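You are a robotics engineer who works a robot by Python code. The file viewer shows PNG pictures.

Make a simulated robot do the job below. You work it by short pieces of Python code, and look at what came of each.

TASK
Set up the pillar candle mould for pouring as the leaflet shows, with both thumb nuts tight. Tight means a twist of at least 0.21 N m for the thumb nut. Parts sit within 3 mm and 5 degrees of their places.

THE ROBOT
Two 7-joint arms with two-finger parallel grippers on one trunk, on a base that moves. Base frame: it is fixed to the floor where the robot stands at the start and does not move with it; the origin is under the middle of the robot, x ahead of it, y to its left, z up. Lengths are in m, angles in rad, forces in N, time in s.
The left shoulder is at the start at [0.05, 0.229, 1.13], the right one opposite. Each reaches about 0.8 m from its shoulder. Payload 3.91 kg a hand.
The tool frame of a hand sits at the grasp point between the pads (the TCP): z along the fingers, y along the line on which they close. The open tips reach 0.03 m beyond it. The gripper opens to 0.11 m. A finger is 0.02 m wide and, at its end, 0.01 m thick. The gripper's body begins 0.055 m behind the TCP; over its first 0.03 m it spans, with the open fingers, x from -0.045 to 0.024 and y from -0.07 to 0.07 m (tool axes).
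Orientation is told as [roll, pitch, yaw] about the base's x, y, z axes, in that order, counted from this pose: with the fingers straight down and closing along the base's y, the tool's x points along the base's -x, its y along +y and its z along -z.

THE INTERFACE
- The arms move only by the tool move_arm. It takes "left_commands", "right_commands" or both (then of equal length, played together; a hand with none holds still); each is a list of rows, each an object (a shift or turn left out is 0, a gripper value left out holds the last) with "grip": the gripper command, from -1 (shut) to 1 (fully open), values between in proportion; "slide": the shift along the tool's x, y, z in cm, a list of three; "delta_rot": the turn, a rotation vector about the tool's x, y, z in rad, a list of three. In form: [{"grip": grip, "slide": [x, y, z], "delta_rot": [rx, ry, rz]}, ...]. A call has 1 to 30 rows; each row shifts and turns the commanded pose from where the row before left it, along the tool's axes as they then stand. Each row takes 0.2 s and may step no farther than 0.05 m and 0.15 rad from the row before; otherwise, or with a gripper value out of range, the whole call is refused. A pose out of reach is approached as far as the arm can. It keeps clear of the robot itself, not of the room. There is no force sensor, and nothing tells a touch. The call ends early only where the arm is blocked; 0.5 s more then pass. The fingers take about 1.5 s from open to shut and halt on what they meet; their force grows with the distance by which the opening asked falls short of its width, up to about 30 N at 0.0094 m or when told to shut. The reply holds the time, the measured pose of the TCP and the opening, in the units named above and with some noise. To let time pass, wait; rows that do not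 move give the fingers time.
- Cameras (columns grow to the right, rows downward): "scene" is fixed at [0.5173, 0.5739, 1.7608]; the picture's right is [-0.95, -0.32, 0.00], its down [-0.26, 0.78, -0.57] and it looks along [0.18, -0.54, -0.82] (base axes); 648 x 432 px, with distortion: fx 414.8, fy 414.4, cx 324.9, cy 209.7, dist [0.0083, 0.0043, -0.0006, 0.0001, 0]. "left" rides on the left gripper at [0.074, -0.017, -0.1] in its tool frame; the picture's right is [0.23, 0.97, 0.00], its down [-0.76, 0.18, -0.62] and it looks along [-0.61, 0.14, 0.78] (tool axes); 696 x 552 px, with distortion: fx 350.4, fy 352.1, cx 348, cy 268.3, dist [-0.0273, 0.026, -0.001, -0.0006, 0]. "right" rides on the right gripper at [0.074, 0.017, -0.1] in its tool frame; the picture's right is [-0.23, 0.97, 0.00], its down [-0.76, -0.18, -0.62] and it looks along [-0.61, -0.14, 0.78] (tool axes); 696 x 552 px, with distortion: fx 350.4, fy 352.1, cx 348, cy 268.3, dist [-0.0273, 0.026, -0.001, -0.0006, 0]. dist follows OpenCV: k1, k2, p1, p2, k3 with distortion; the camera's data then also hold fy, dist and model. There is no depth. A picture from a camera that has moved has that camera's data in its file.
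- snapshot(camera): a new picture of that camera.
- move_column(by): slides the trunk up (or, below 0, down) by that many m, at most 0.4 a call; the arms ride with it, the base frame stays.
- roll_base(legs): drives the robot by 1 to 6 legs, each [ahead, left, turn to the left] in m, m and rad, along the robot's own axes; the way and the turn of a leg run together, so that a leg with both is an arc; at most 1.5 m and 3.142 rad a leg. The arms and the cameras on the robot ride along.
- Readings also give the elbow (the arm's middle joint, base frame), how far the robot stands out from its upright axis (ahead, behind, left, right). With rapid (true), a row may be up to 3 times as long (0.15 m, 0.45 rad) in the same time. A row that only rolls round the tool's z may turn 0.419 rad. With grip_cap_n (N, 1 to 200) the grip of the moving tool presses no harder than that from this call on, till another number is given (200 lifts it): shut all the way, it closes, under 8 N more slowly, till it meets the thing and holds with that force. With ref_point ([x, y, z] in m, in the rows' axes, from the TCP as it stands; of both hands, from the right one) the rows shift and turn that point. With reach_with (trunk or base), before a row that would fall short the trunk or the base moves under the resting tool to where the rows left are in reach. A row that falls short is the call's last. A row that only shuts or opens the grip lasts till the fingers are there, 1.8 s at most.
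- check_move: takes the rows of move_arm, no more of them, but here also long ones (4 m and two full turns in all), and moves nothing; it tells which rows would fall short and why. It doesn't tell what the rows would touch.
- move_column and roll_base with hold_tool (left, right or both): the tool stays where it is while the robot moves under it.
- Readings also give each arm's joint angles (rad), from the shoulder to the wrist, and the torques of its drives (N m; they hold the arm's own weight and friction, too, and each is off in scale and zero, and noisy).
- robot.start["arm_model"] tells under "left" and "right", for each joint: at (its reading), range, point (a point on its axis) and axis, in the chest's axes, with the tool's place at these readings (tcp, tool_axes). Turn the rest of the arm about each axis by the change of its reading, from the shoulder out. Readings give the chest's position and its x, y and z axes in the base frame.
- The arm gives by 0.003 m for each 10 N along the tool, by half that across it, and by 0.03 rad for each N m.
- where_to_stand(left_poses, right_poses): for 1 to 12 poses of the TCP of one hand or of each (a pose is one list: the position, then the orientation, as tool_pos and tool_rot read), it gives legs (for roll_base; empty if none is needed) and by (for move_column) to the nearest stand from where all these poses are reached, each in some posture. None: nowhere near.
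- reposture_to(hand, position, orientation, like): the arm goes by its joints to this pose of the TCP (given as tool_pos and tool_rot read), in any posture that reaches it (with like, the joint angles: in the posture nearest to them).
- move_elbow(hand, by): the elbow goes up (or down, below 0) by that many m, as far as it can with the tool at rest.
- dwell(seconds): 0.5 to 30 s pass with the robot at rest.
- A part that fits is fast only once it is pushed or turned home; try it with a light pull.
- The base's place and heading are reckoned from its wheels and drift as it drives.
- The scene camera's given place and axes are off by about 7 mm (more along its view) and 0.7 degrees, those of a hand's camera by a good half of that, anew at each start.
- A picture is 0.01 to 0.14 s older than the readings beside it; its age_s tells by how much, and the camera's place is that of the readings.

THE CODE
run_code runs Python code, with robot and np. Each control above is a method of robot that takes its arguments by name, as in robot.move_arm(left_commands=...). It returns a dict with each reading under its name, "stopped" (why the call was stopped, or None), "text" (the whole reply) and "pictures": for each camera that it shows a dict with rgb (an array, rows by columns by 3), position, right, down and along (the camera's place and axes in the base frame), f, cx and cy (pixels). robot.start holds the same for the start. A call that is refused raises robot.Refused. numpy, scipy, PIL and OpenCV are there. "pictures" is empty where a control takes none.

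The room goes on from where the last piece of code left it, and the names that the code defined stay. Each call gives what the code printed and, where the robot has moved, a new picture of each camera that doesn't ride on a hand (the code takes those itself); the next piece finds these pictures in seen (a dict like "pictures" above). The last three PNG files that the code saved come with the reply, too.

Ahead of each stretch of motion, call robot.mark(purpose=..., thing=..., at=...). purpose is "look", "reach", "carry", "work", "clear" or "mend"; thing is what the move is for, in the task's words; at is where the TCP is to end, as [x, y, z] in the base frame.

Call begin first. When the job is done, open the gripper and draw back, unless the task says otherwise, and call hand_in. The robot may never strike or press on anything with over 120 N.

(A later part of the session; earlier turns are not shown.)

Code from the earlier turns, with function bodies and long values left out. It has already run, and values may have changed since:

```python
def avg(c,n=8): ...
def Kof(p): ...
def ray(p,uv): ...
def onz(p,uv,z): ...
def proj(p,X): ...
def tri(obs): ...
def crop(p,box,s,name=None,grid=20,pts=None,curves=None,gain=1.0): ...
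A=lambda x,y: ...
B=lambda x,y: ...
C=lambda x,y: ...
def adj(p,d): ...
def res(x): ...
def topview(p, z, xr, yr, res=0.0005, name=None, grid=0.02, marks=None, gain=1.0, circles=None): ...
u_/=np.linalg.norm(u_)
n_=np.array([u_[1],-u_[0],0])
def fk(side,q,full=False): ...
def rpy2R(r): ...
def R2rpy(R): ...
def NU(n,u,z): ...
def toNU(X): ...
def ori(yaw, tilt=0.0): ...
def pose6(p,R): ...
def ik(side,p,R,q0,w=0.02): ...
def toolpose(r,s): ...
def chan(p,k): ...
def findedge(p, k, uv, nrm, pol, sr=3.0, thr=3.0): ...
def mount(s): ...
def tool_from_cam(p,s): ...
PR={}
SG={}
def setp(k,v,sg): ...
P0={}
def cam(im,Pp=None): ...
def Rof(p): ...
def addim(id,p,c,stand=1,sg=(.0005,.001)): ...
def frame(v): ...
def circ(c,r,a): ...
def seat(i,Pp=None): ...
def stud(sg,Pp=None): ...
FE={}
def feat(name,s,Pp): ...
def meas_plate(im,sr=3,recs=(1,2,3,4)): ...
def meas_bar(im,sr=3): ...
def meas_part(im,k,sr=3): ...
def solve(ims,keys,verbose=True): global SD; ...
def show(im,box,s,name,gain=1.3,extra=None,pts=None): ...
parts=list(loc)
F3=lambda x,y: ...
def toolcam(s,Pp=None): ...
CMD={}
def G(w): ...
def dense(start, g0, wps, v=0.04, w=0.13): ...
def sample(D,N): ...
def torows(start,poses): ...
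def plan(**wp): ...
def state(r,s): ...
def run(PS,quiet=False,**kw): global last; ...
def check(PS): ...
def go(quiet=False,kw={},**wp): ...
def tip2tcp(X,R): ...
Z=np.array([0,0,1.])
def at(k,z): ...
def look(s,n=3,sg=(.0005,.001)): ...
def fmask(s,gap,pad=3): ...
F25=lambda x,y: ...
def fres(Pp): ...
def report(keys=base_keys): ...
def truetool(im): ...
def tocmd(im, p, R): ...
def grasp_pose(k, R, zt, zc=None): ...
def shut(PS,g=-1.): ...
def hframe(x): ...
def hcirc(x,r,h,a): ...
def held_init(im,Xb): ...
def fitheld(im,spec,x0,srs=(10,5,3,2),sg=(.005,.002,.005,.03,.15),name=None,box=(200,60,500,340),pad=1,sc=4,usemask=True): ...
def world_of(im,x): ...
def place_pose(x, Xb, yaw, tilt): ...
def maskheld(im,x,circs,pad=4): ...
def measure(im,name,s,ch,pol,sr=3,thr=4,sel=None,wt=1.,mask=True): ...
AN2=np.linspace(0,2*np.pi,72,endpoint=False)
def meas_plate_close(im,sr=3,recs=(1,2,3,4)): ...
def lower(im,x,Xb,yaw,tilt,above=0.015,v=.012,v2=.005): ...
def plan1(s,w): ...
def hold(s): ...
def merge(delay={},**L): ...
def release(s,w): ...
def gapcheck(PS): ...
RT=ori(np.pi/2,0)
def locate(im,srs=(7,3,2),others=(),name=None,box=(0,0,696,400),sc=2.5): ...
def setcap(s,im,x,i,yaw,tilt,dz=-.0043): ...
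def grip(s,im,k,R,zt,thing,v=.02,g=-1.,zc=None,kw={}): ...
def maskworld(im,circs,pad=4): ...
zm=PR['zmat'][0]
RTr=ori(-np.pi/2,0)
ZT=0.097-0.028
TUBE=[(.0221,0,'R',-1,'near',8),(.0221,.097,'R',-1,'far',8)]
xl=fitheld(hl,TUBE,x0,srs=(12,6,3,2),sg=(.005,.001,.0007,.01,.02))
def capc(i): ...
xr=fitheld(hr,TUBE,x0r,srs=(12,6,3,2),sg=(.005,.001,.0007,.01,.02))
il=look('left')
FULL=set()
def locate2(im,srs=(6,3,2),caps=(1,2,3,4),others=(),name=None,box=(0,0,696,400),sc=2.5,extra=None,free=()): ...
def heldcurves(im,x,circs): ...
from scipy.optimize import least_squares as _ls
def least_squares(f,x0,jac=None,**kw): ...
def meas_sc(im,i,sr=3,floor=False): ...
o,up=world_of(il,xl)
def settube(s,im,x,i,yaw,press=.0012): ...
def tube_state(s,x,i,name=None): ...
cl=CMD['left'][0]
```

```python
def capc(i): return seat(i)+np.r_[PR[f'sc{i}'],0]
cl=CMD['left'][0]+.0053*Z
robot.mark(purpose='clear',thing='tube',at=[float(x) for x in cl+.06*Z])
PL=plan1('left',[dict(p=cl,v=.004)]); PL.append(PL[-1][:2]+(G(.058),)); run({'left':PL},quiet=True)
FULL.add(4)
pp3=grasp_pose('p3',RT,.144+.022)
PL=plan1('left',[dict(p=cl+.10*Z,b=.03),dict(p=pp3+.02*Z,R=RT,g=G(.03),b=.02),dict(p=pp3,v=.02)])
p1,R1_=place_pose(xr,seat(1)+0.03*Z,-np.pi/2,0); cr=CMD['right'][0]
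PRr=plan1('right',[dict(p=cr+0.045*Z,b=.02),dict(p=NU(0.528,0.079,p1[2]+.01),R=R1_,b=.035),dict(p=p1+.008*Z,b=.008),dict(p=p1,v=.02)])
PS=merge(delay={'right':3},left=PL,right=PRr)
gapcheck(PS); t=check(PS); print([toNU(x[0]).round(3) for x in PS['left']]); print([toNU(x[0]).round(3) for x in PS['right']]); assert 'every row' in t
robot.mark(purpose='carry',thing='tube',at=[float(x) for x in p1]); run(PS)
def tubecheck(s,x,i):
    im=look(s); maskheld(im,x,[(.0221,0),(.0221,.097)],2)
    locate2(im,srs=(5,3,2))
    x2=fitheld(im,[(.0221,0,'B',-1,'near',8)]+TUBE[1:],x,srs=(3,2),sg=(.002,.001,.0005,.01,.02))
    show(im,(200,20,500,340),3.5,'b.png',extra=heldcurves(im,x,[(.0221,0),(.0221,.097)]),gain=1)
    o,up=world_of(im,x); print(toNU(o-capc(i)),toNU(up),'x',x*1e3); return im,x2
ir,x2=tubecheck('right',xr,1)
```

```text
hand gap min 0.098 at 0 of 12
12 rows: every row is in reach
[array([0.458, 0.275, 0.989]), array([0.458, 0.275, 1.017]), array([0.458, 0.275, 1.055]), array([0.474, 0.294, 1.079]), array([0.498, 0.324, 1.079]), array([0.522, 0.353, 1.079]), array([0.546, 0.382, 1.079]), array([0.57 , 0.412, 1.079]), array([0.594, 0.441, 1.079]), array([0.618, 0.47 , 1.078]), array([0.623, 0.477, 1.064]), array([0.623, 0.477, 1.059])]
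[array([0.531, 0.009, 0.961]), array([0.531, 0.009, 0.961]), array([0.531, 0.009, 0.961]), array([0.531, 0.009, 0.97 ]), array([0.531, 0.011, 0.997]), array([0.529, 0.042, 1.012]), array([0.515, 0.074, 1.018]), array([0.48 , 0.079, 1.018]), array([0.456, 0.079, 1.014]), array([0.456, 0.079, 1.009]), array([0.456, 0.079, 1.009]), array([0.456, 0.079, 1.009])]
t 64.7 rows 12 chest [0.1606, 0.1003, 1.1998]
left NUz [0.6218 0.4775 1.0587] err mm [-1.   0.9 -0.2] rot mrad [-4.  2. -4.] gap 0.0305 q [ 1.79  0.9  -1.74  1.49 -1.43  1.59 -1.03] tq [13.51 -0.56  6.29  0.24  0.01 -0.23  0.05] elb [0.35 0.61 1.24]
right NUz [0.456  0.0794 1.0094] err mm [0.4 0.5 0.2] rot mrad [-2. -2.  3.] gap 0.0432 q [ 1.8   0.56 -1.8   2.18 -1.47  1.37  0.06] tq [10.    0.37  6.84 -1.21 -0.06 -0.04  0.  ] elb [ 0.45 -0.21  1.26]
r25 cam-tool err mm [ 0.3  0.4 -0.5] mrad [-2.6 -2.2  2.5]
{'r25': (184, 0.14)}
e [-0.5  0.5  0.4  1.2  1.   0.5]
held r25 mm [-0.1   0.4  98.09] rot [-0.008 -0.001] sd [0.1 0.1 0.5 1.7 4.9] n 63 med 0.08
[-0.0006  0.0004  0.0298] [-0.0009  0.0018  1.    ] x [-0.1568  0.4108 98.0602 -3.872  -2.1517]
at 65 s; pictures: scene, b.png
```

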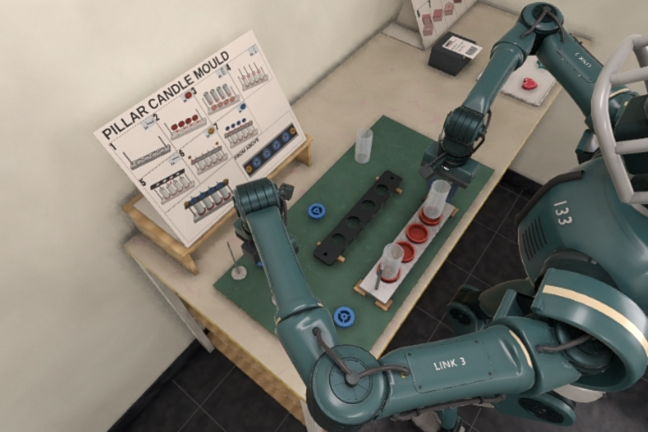

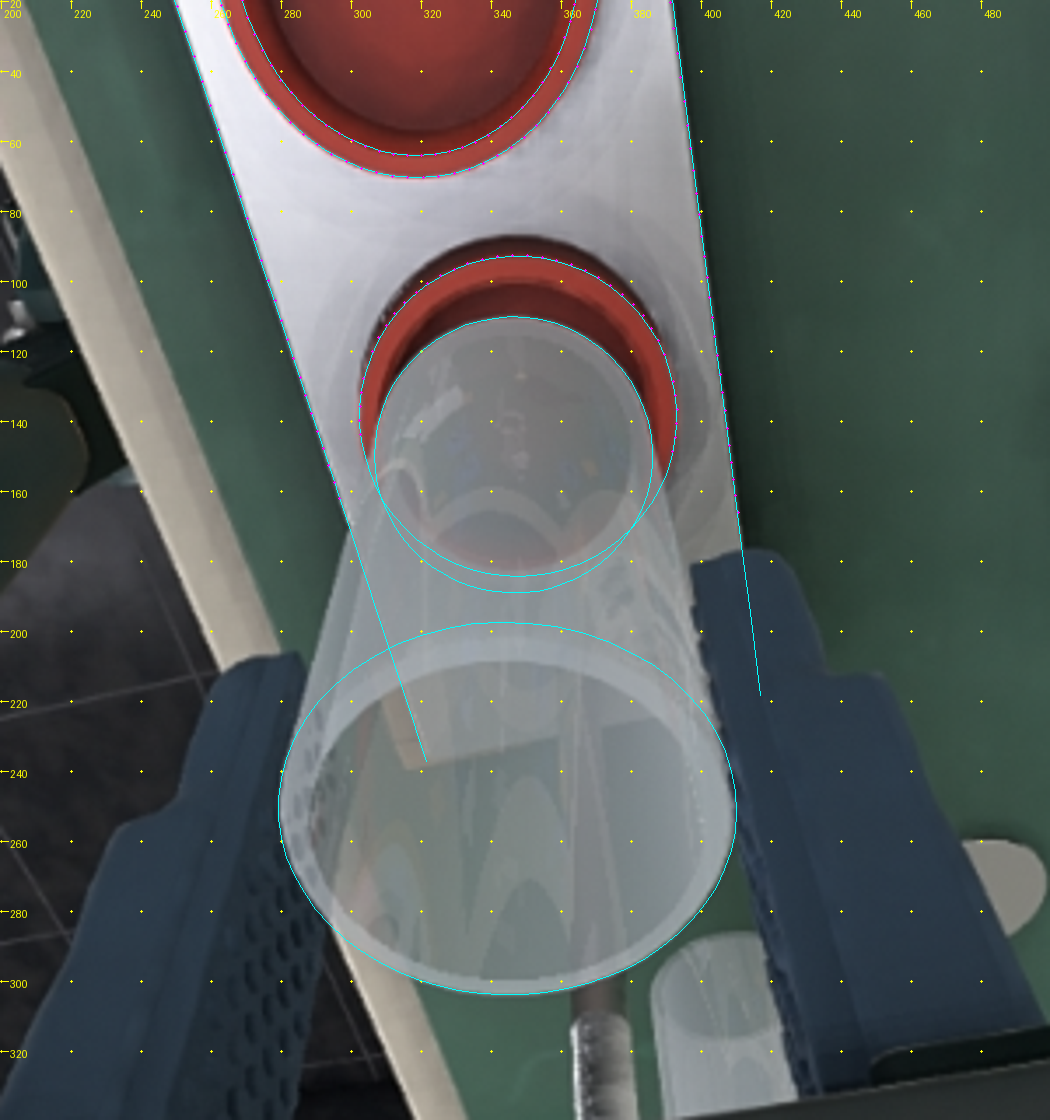

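```python
def settube(s,im,x,i,yaw,press=.001):
    w=lower(im,x,capc(i)-press*Z,yaw,0,above=.02,v=.008,v2=.005)
    robot.mark(purpose='carry',thing='tube',at=[float(v) for v in w[-1]['p']])
    go(**{s:w}); d=tube_state(s,x,i,'a.png')
    return abs(d[2])<.002 and np.hypot(d[0],d[1])<.002
assert settube('right',ir,xr,1,-np.pi/2)
cr=CMD['right'][0]
robot.mark(purpose='clear',thing='tube',at=[float(x) for x in cr+.06*Z]); release('right',.058); FULL.add(1)
RT1=ori(-2.1,0); pt1=grasp_pose('t1',RT1,.097+.022)
PS=plan(right=[dict(p=cr+.085*Z,b=.025),dict(p=np.r_[pt1[:2],1.062],R=RT1,g=G(.062),b=.025),dict(p=pt1,v=.02)])
t=check(PS); print([toNU(x[0]).round(3) for x in PS['right']]); assert 'every row' in t
robot.mark(purpose='reach',thing='tube',at=[float(x) for x in pt1]); run(PS)
def prelook(s,ks,name='b.png',plate=False):
    im=look(s); im['mask']=fmask(s,im['gap'])
    for sr in (6,3,2):
        for k in ks: meas_part(im,k,sr)
        solve([im['id']],ks[:1],verbose=sr==2)
    print('e',(PR['e_'+im['id']]*1e3).round(1),ks[0],toNU(at(ks[0],0))); show(im,(0,0,696,400),2,name); return im
for k in parts: P0[k]=PR[k].copy(); SG[k]=np.array([.0006,.0006])
ir=prelook('right',['t1','p1','p2'])
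```

```text
t 66.5 rows 8 chest [0.1605, 0.1003, 1.1998]
right NUz [0.4565 0.0796 0.9801] err mm [0.1 1.3 1.7] rot mrad [-4. -3.  6.] gap 0.0432 q [ 1.74  0.55 -1.85  2.17 -1.56  1.33  0.07] tq [ 8.79  0.24  5.77 -0.71 -0.06 -0.22 -0.03] elb [ 0.46 -0.21  1.24]
r26 cam-tool err mm [-0.6  0.5  1.1] mrad [-5.7 -4.7  3.8]
held r26 mm [-0.81  0.12 98.76] rot [-0.004 -0.002] sd [0.7 0.3 0.7 2.9 3. ] n 34 med 0.14
{'r26': (180, 0.16)}
e [-0.1  0.3  0.2  1.4  0.9  0.6]
tube foot vs seat [-0.2 -0.7 -0.3] first grip [ 0.1 -0.   0.4] [-0.003   0.0027  1.    ]
11 rows: every row is in reach
[array([0.456, 0.078, 0.987]), array([0.456, 0.078, 1.014]), array([0.457, 0.076, 1.05 ]), array([0.46 , 0.046, 1.063]), array([0.464, 0.01 , 1.063]), array([ 0.468, -0.026,  1.063]), array([ 0.472, -0.062,  1.062]), array([ 0.475, -0.09 ,  1.05 ]), array([ 0.476, -0.092,  1.03 ]), array([ 0.476, -0.092,  1.016]), array([ 0.476, -0.092,  1.012])]
t 69.9 rows 11 chest [0.1615, 0.0998, 1.1976]
right NUz [ 0.4759 -0.0905  1.0116] err mm [ 0.1  1.9 -0.3] rot mrad [ 0. -1. -0.] gap 0.062 q [ 1.88  1.17 -1.9   2.26 -1.51  1.46  0.08] tq [ 6.96 -2.98  6.49 -0.98 -0.04 -0.12 -0.02] elb [ 0.33 -0.35  1.23]
r27 cam-tool err mm [ 1.  -0.   0.6] mrad [-1.1  0.7 -2.4]
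{'r27': (117, 0.08)}
e [-0.1  0.3 -0.5  0.5  0.3  0.6] t1 [ 0.4753 -0.0925  0.    ]
at 70 s; pictures: scene, a.png, b.png
```

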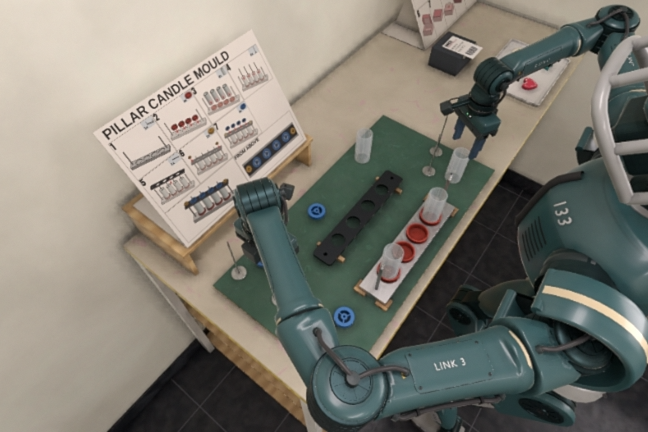

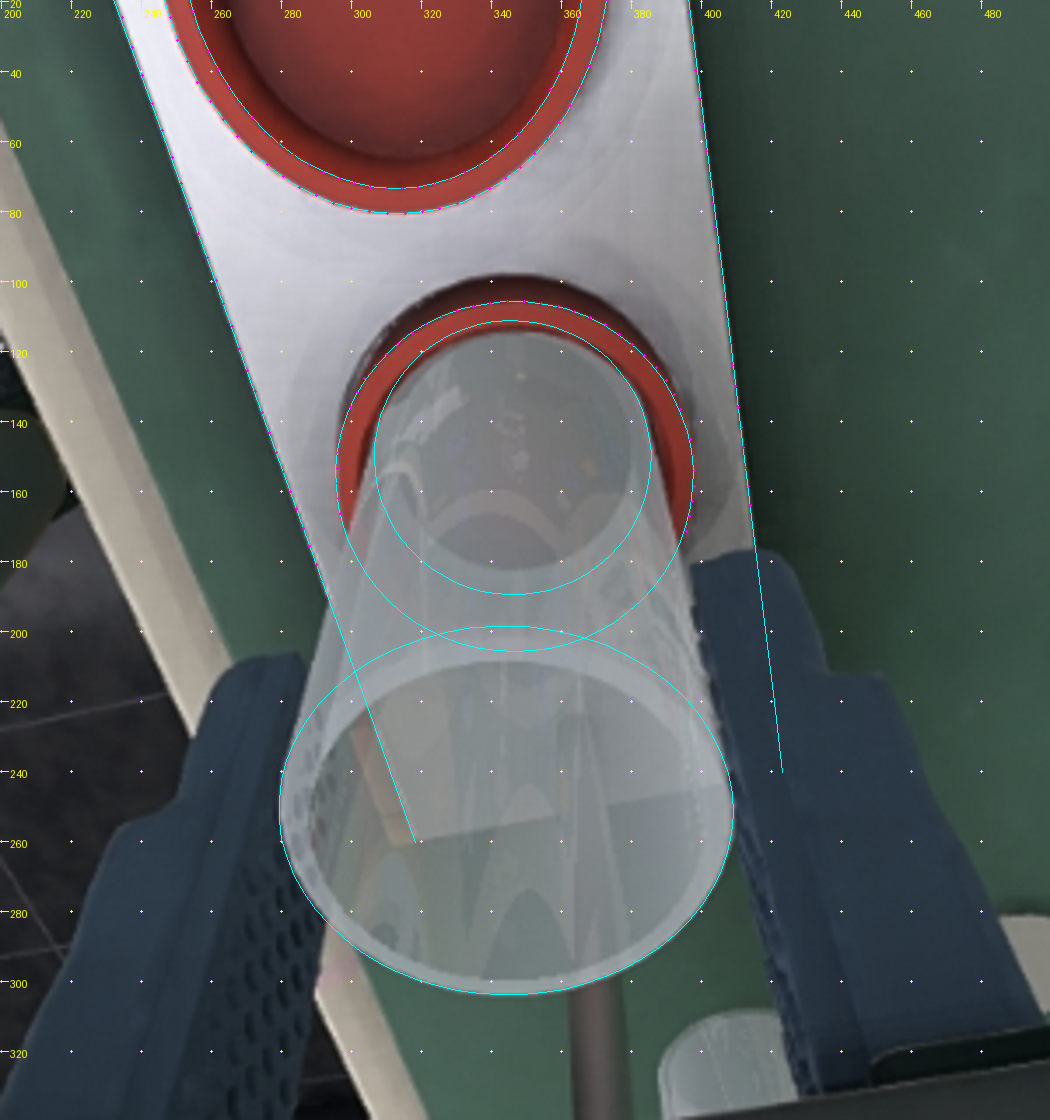

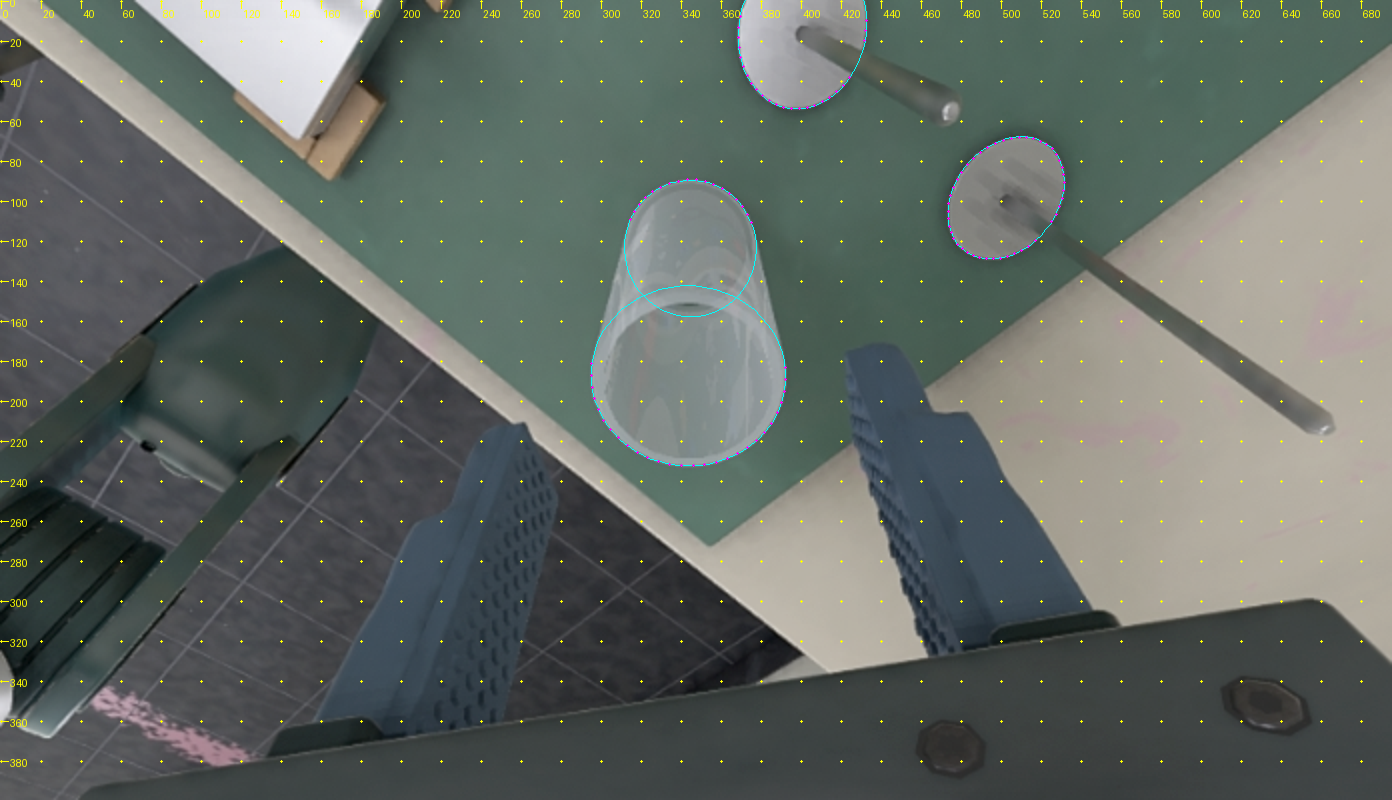

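```python
q=cam(ir)
for k,uv in [('p1',(664,214)),('p2',(475.5,55.5))]:
    zs=np.linspace(.98,1.03,101); e=np.linalg.norm(proj(q,[at(k,z) for z in zs])-uv,axis=1); print(k,zs[e.argmin()]-zm,e.min())
h=grip('right',ir,'t1',RT1,ZT,'tube'); assert .04<h['gap']<.046
xr=fitheld(h,TUBE,held_init(h,at('t1',zm)),srs=(12,6,3,2),sg=(.005,.001,.0007,.01,.02))
p2,R2=place_pose(xr,seat(2)+0.03*Z,-np.pi/2,0); cr=CMD['right'][0]
PS=plan(right=[dict(p=cr+0.165*Z,b=.055),dict(p=np.r_[p2[:2],cr[2]+.165]+.004*u_,R=R2,b=.03),dict(p=p2,v=.03)])
t=check(PS); print([toNU(x[0]).round(3) for x in PS['right']]); assert 'every row' in t
robot.mark(purpose='carry',thing='tube',at=[float(x) for x in p2]); run(PS)
ir,x2=tubecheck('right',xr,2)
```

```text
p1 0.14706502223819518 1.773846619812548
p2 0.14756502223819512 0.9440842258828182
t 72.3 rows 6 chest [0.1615, 0.0998, 1.1976]
right NUz [ 0.4754 -0.0934  0.9623] err mm [ 0.8 -0.6  0.4] rot mrad [-1. -1. -0.] gap 0.0429 q [ 1.76  1.15 -1.95  2.25 -1.65  1.36  0.09] tq [ 7.2  -1.38  6.26  0.11 -0.02 -0.05 -0.02] elb [ 0.33 -0.35  1.22]
r28 cam-tool err mm [ 0.2  1.4 -0.8] mrad [-1.7 -1.6  0.6]
held r28 mm [-0.53  0.46 98.36] rot [-0.007 -0.001] sd [0.1 0.1 0.5 1.6 6. ] n 65 med 0.11
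16 rows: every row is in reach
[array([ 0.475, -0.093,  0.971]), array([ 0.475, -0.093,  1.   ]), array([ 0.475, -0.093,  1.037]), array([ 0.475, -0.093,  1.075]), array([ 0.474, -0.082,  1.11 ]), array([ 0.471, -0.049,  1.126]), array([ 0.468, -0.011,  1.127]), array([0.465, 0.026, 1.127]), array([0.463, 0.064, 1.127]), array([0.46 , 0.101, 1.127]), array([0.457, 0.138, 1.122]), array([0.456, 0.148, 1.094]), array([0.456, 0.147, 1.066]), array([0.456, 0.146, 1.038]), array([0.456, 0.146, 1.017]), array([0.456, 0.145, 1.01 ])]
t 75.9 rows 16 chest [0.1615, 0.1006, 1.2032]
right NUz [0.4554 0.1463 1.0102] err mm [-0.7  0.8  0.7] rot mrad [ 5. -0.  3.] gap 0.0429 q [ 1.81  0.32 -1.81  2.03 -1.43  1.32  0.13] tq [10.03  1.13  6.99 -1.01 -0.08 -0.12 -0.01] elb [ 0.47 -0.15  1.27]
r29 cam-tool err mm [-1.   1.4  0.4] mrad [4.7 1.4 0.6]
{'r29': (196, 0.14)}
e [ 0.1 -0.2 -0.2  0.3  0.8 -0.6]
held r29 mm [-0.52  0.49 98.5 ] rot [-0.012  0.003] sd [0.1 0.1 0.5 2.  5.3] n 54 med 0.1
[-0.0013  0.0011  0.0303] [ 0.0022 -0.0047  1.    ] x [-0.5302  0.4564 98.3628 -7.1461 -0.9297]
at 76 s; pictures: scene, b.png
```

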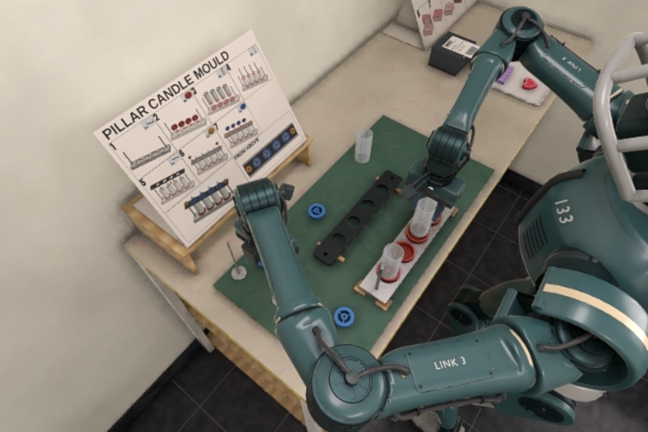

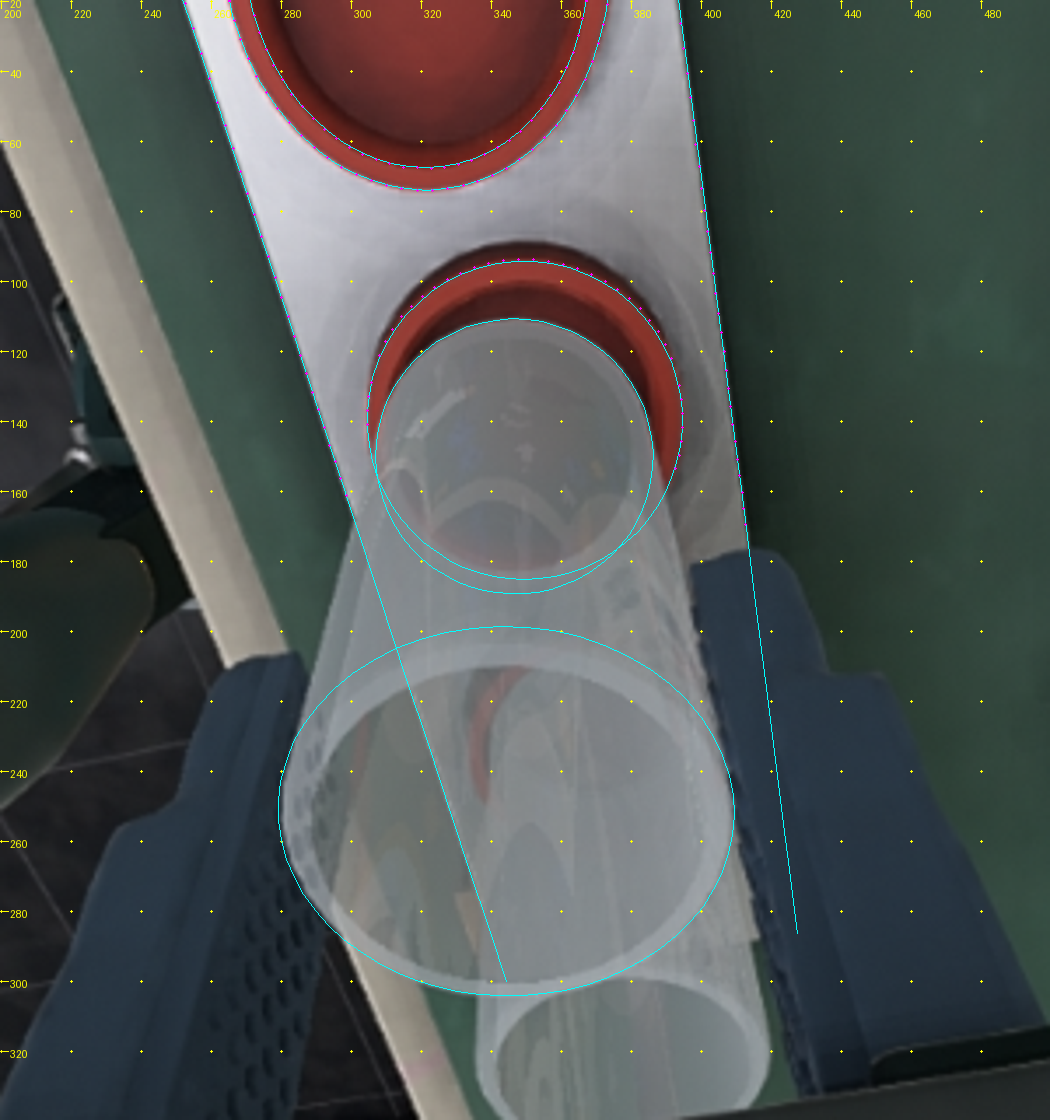

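```python
assert settube('right',ir,xr,2,-np.pi/2)
cr=CMD['right'][0]
robot.mark(purpose='clear',thing='tube',at=[float(x) for x in cr+.06*Z]); release('right',.058); FULL.add(2)
RT3=ori(-1.0,0); pt3=grasp_pose('t3',RT3,.097+.022)
PS=plan(right=[dict(p=cr+.07*Z,b=.025),dict(p=np.r_[pt3[:2],1.04],R=RT3,g=G(.062),b=.025),dict(p=pt3,v=.02)])
t=check(PS); print([toNU(x[0]).round(3) for x in PS['right']]); assert 'every row' in t
robot.mark(purpose='reach',thing='tube',at=[float(x) for x in pt3]); run(PS)
ir=prelook('right',['t3'])
```

```text
t 77.6 rows 8 chest [0.1612, 0.1006, 1.2033]
right NUz [0.4574 0.1455 0.9801] err mm [0.3 0.6 1.9] rot mrad [ 5. -3.  2.] gap 0.0429 q [ 1.76  0.3  -1.87  2.02 -1.5   1.28  0.14] tq [ 9.05 -0.65  5.89 -1.25 -0.2  -0.25  0.04] elb [ 0.48 -0.14  1.26]
r30 cam-tool err mm [1.4 0.3 0.7] mrad [ 3.5 -3.6  0.9]
held r30 mm [-1.27  0.36 98.97] rot [-0.007 -0.001] sd [0.7 0.3 0.7 2.9 3. ] n 28 med 0.21
{'r30': (191, 0.12)}
e [-1.1  0.9  0.9  0.6  1.3 -1.2]
tube foot vs seat [ 1.3 -0.6 -0.3] first grip [1.4 0.1 0.3] [-0.0046  0.0009  1.    ]
13 rows: every row is in reach
[array([0.457, 0.145, 0.987]), array([0.457, 0.145, 1.015]), array([0.468, 0.139, 1.046]), array([0.5  , 0.121, 1.047]), array([0.532, 0.104, 1.046]), array([0.564, 0.086, 1.045]), array([0.596, 0.069, 1.044]), array([0.628, 0.051, 1.043]), array([0.66 , 0.034, 1.042]), array([0.692, 0.016, 1.041]), array([0.718, 0.002, 1.031]), array([0.719, 0.002, 1.016]), array([0.719, 0.002, 1.012])]
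t 81.4 rows 13 chest [0.1612, 0.1004, 1.1997]
right NUz [0.7204 0.0022 1.0127] err mm [1.5 0.4 0.8] rot mrad [ 6.  0. -2.] gap 0.0623 q [ 1.67  0.41 -1.77  1.07 -1.41  1.48 -1.45] tq [14.62  0.37  6.54 -1.66  0.02  0.03  0.  ] elb [ 0.48 -0.17  1.23]
r31 cam-tool err mm [1.3 1.7 0.7] mrad [ 4.2 -1.2 -2.2]
{'r31': (46, 0.09)}
e [-0.1 -0.   0.  -0.2  0.2 -0. ] t3 [0.719  0.0019 0.    ]
at 81 s; pictures: scene, a.png, b.png
```

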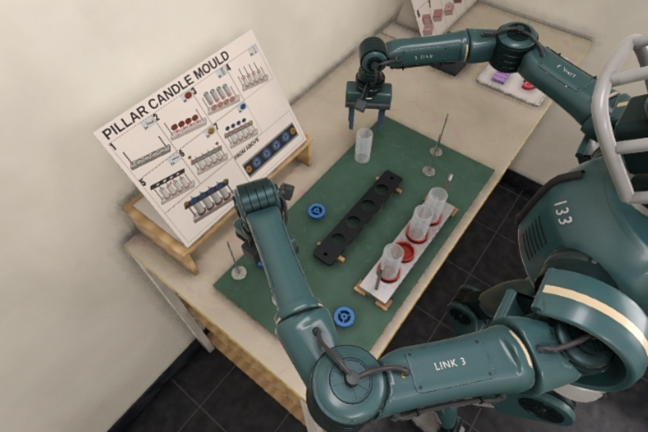

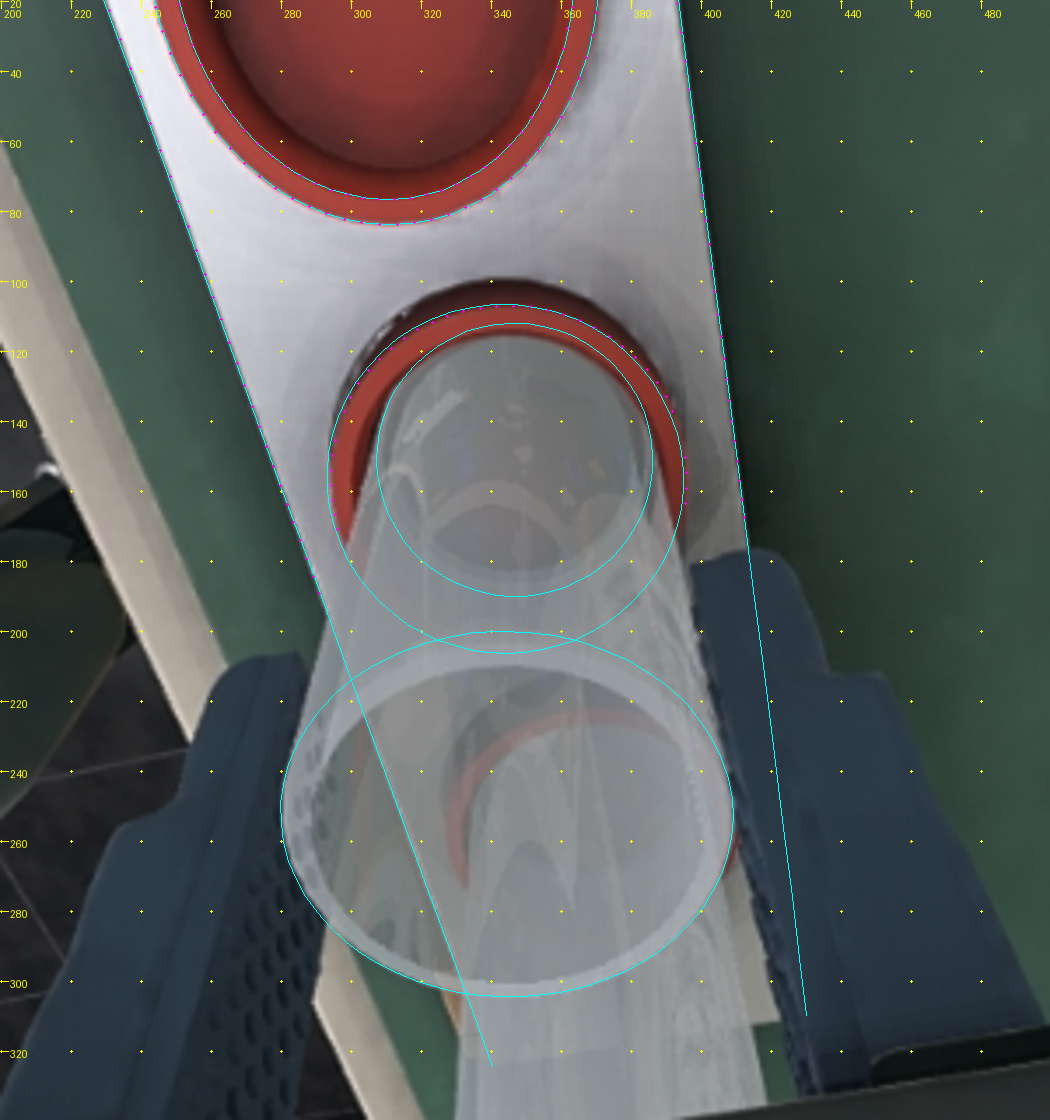

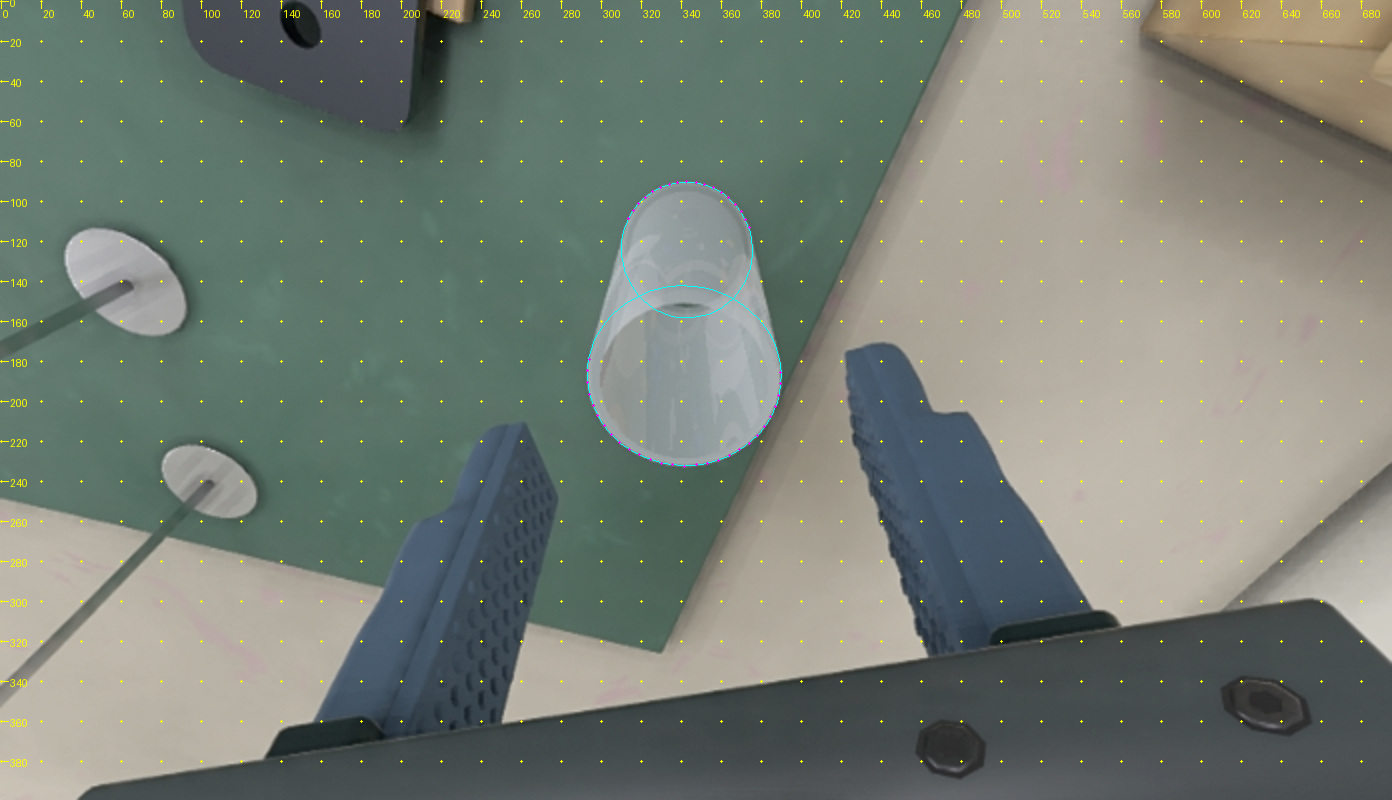

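```python
h=grip('right',ir,'t3',RT3,ZT,'tube'); assert .04<h['gap']<.046
xr=fitheld(h,TUBE,held_init(h,at('t3',zm)),srs=(12,6,3,2),sg=(.005,.001,.0007,.01,.02))
p3,R3=place_pose(xr,seat(3)+0.03*Z,-1.0,0); cr=CMD['right'][0]
PS=plan(right=[dict(p=cr+0.06*Z,b=.03),dict(p=p3+.075*n_+.014*Z,R=R3,b=.035),dict(p=p3+.01*Z,b=.008,v=.03),dict(p=p3,v=.02)])
gapcheck(PS); t=check(PS); print([toNU(x[0]).round(3) for x in PS['right']]); assert 'every row' in t
robot.mark(purpose='carry',thing='tube',at=[float(x) for x in p3]); run(PS)
ir,x2=tubecheck('right',xr,3); show(ir,(100,0,600,360),3,'a.png',gain=1.1)
```

```text
t 83.9 rows 6 chest [0.1612, 0.1004, 1.1997]
right NUz [0.7181 0.0011 0.9622] err mm [0.2 0.8 1. ] rot mrad [-0. -4. -1.] gap 0.0428 q [ 1.59  0.4  -1.79  1.06 -1.45  1.4  -1.45] tq [14.32  0.52  6.45 -1.22  0.05  0.   -0.04] elb [ 0.48 -0.17  1.2 ]
r32 cam-tool err mm [0.4 1.6 0.1] mrad [-1.8 -3.2 -3.8]
held r32 mm [-0.28 -0.29 98.63] rot [-0.002  0.008] sd [0.1 0.1 0.6 1.7 6.3] n 69 med 0.08
hand gap min 0.14 at 8 of 13
13 rows: every row is in reach
[array([0.718, 0.   , 0.971]), array([0.717, 0.001, 1.001]), array([0.697, 0.023, 1.021]), array([0.671, 0.053, 1.022]), array([0.645, 0.083, 1.022]), array([0.618, 0.113, 1.023]), array([0.592, 0.143, 1.023]), array([0.565, 0.173, 1.023]), array([0.537, 0.201, 1.023]), array([0.504, 0.212, 1.022]), array([0.474, 0.212, 1.021]), array([0.456, 0.212, 1.015]), array([0.456, 0.212, 1.01 ])]
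t 86.9 rows 13 chest [0.1616, 0.0999, 1.1994]
right NUz [0.4556 0.2135 1.0107] err mm [-0.   1.2  0.9] rot mrad [3. 1. 1.] gap 0.0428 q [ 1.78  0.1  -1.76  1.84 -1.41  1.36 -0.4 ] tq [10.23  0.72  7.54 -1.68 -0.07 -0.11 -0.01] elb [ 0.48 -0.08  1.26]
r33 cam-tool err mm [ 0.8  0.9 -0.3] mrad [ 3.1  2.7 -1.8]
{'r33': (93, 0.15)}
e [-0.7  0.3  0.6  0.1  0.9  0.5]
held r33 mm [-0.2  -0.31 98.63] rot [-0.    0.01] sd [0.1 0.1 0.4 1.7 5. ] n 65 med 0.11
[-0.0004  0.0011  0.0303] [ 0.0036 -0.0029  1.    ] x [-0.2759 -0.2852 98.6279 -1.5593  8.4695]
at 87 s; pictures: scene, b.png, a.png
```

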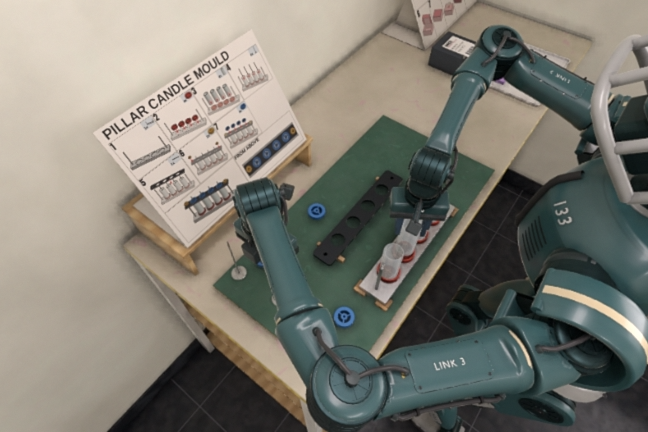

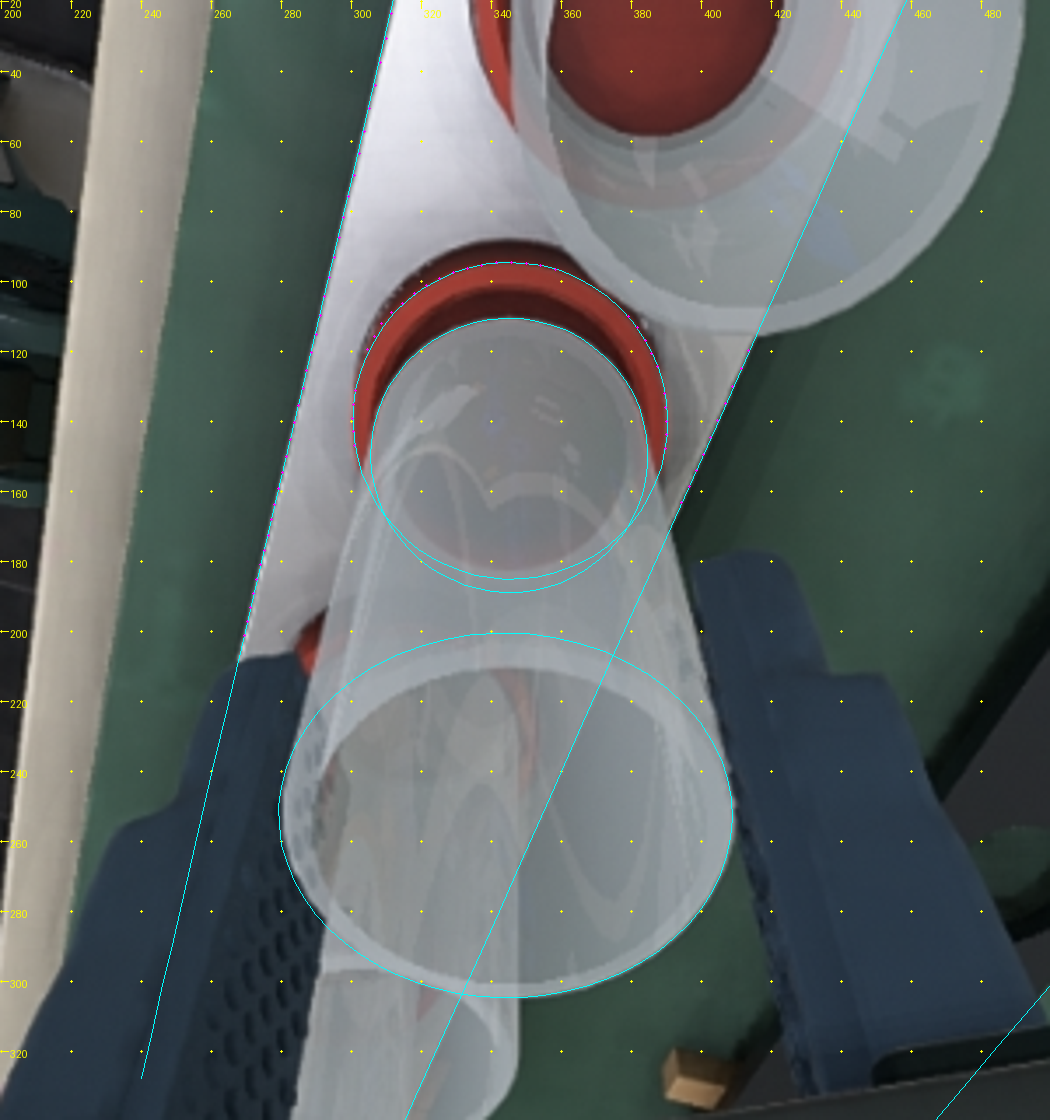

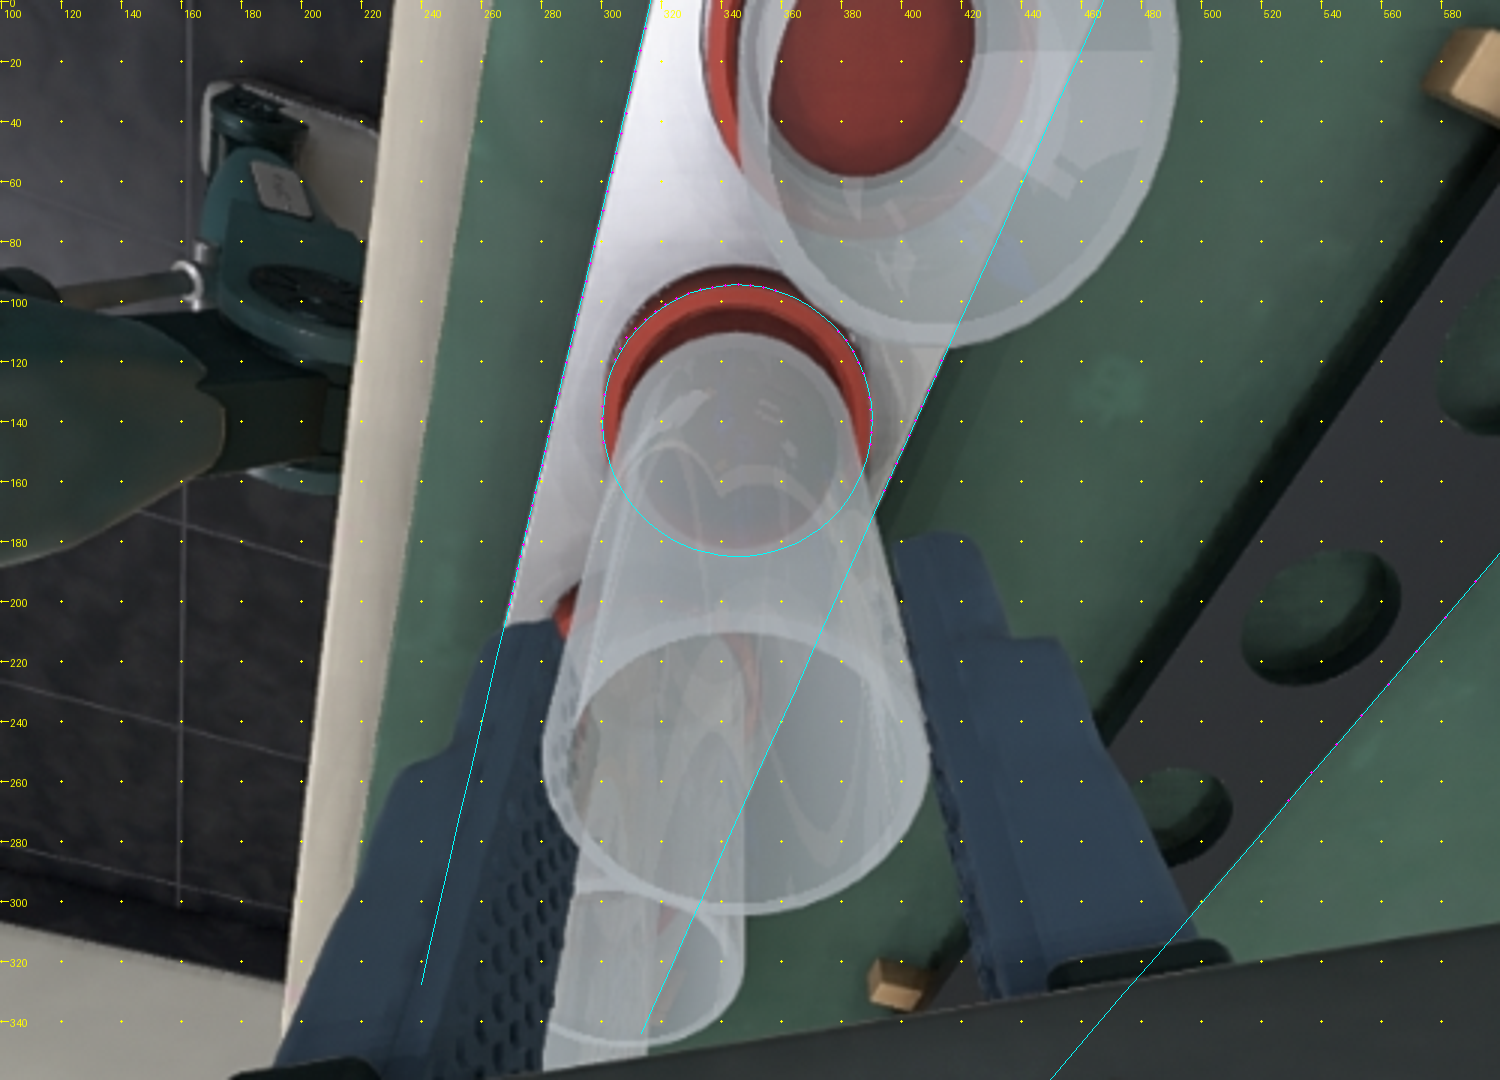

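```python
assert settube('right',ir,xr,3,-1.0)
cr=CMD['right'][0]
robot.mark(purpose='clear',thing='tube',at=[float(x) for x in cr+.06*Z]); release('right',.057); FULL.add(3)
il=prelook('left',['p3','p4','b2','b1'])
HP=.147; ZP=HP-.028
pp2=grasp_pose('p2',RTr,HP+.02)
gl=tocmd(il,grasp_pose('p3',RT,ZP),RT)
PRr=plan1('right',[dict(p=cr+.09*Z,b=.035),dict(p=pp2+.015*Z,R=RTr,g=G(.03),b=.015),dict(p=pp2,v=.02)])
PL=plan1('left',[dict(p=gl[0],R=gl[1],g=G(.024),v=.02)])
PS=merge(delay={'left':len(PRr)-len(PL)},left=PL,right=PRr)
PS['left'].append(PS['left'][-1][:2]+(-1.,)); PS['right'].append(PS['right'][-1])
gapcheck(PS); t=check(PS); print([toNU(x[0]).round(3) for x in PS['right']]); print(toNU(gl[0]-CMD['left'][0]))
```

```text
t 88.7 rows 8 chest [0.1614, 0.0999, 1.1994]
right NUz [0.4557 0.2137 0.98  ] err mm [-0.   2.2  1.5] rot mrad [-1.  0. -2.] gap 0.0428 q [ 1.73  0.09 -1.81  1.83 -1.47  1.32 -0.39] tq [ 9.4   0.51  6.4  -1.52 -0.15 -0.25 -0.04] elb [ 0.49 -0.07  1.25]
r34 cam-tool err mm [0.6 0.5 1.5] mrad [-1.1 -1.5 -2.5]
held r34 mm [-0.99 -0.2  99.34] rot [-0.001  0.009] sd [0.6 0.3 0.6 2.9 3. ] n 33 med 0.18
{'r34': (77, 0.19)}
e [-0.1  0.5 -0.1  0.6  0.8  0.7]
tube foot vs seat [ 1.3 -0.7 -0.6] first grip [ 0.8 -0.2  0.1] [-0.004   0.0038  1.    ]
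l35 cam-tool err mm [-2.6  0.   0.4] mrad [-4.1  2.8 -3.3]
{'l35': (144, 0.1)}
e [ 1.1  0.  -0.7 -0.3 -1.7 -0.4] p3 [0.6227 0.4767 0.    ]
hand gap min 0.172 at 2 of 13
13 rows: every row is in reach
[array([0.456, 0.211, 0.988]), array([0.456, 0.211, 1.018]), array([0.457, 0.206, 1.056]), array([0.467, 0.172, 1.069]), array([0.479, 0.134, 1.07 ]), array([0.49 , 0.096, 1.071]), array([0.501, 0.058, 1.072]), array([0.512, 0.02 , 1.073]), array([ 0.524, -0.017,  1.074]), array([ 0.535, -0.055,  1.075]), array([ 0.54 , -0.071,  1.065]), array([ 0.54 , -0.071,  1.06 ]), array([ 0.54 , -0.071,  1.06 ])]
[ 0.0013 -0.0004 -0.0467]
at 89 s; pictures: scene, a.png, b.png
```

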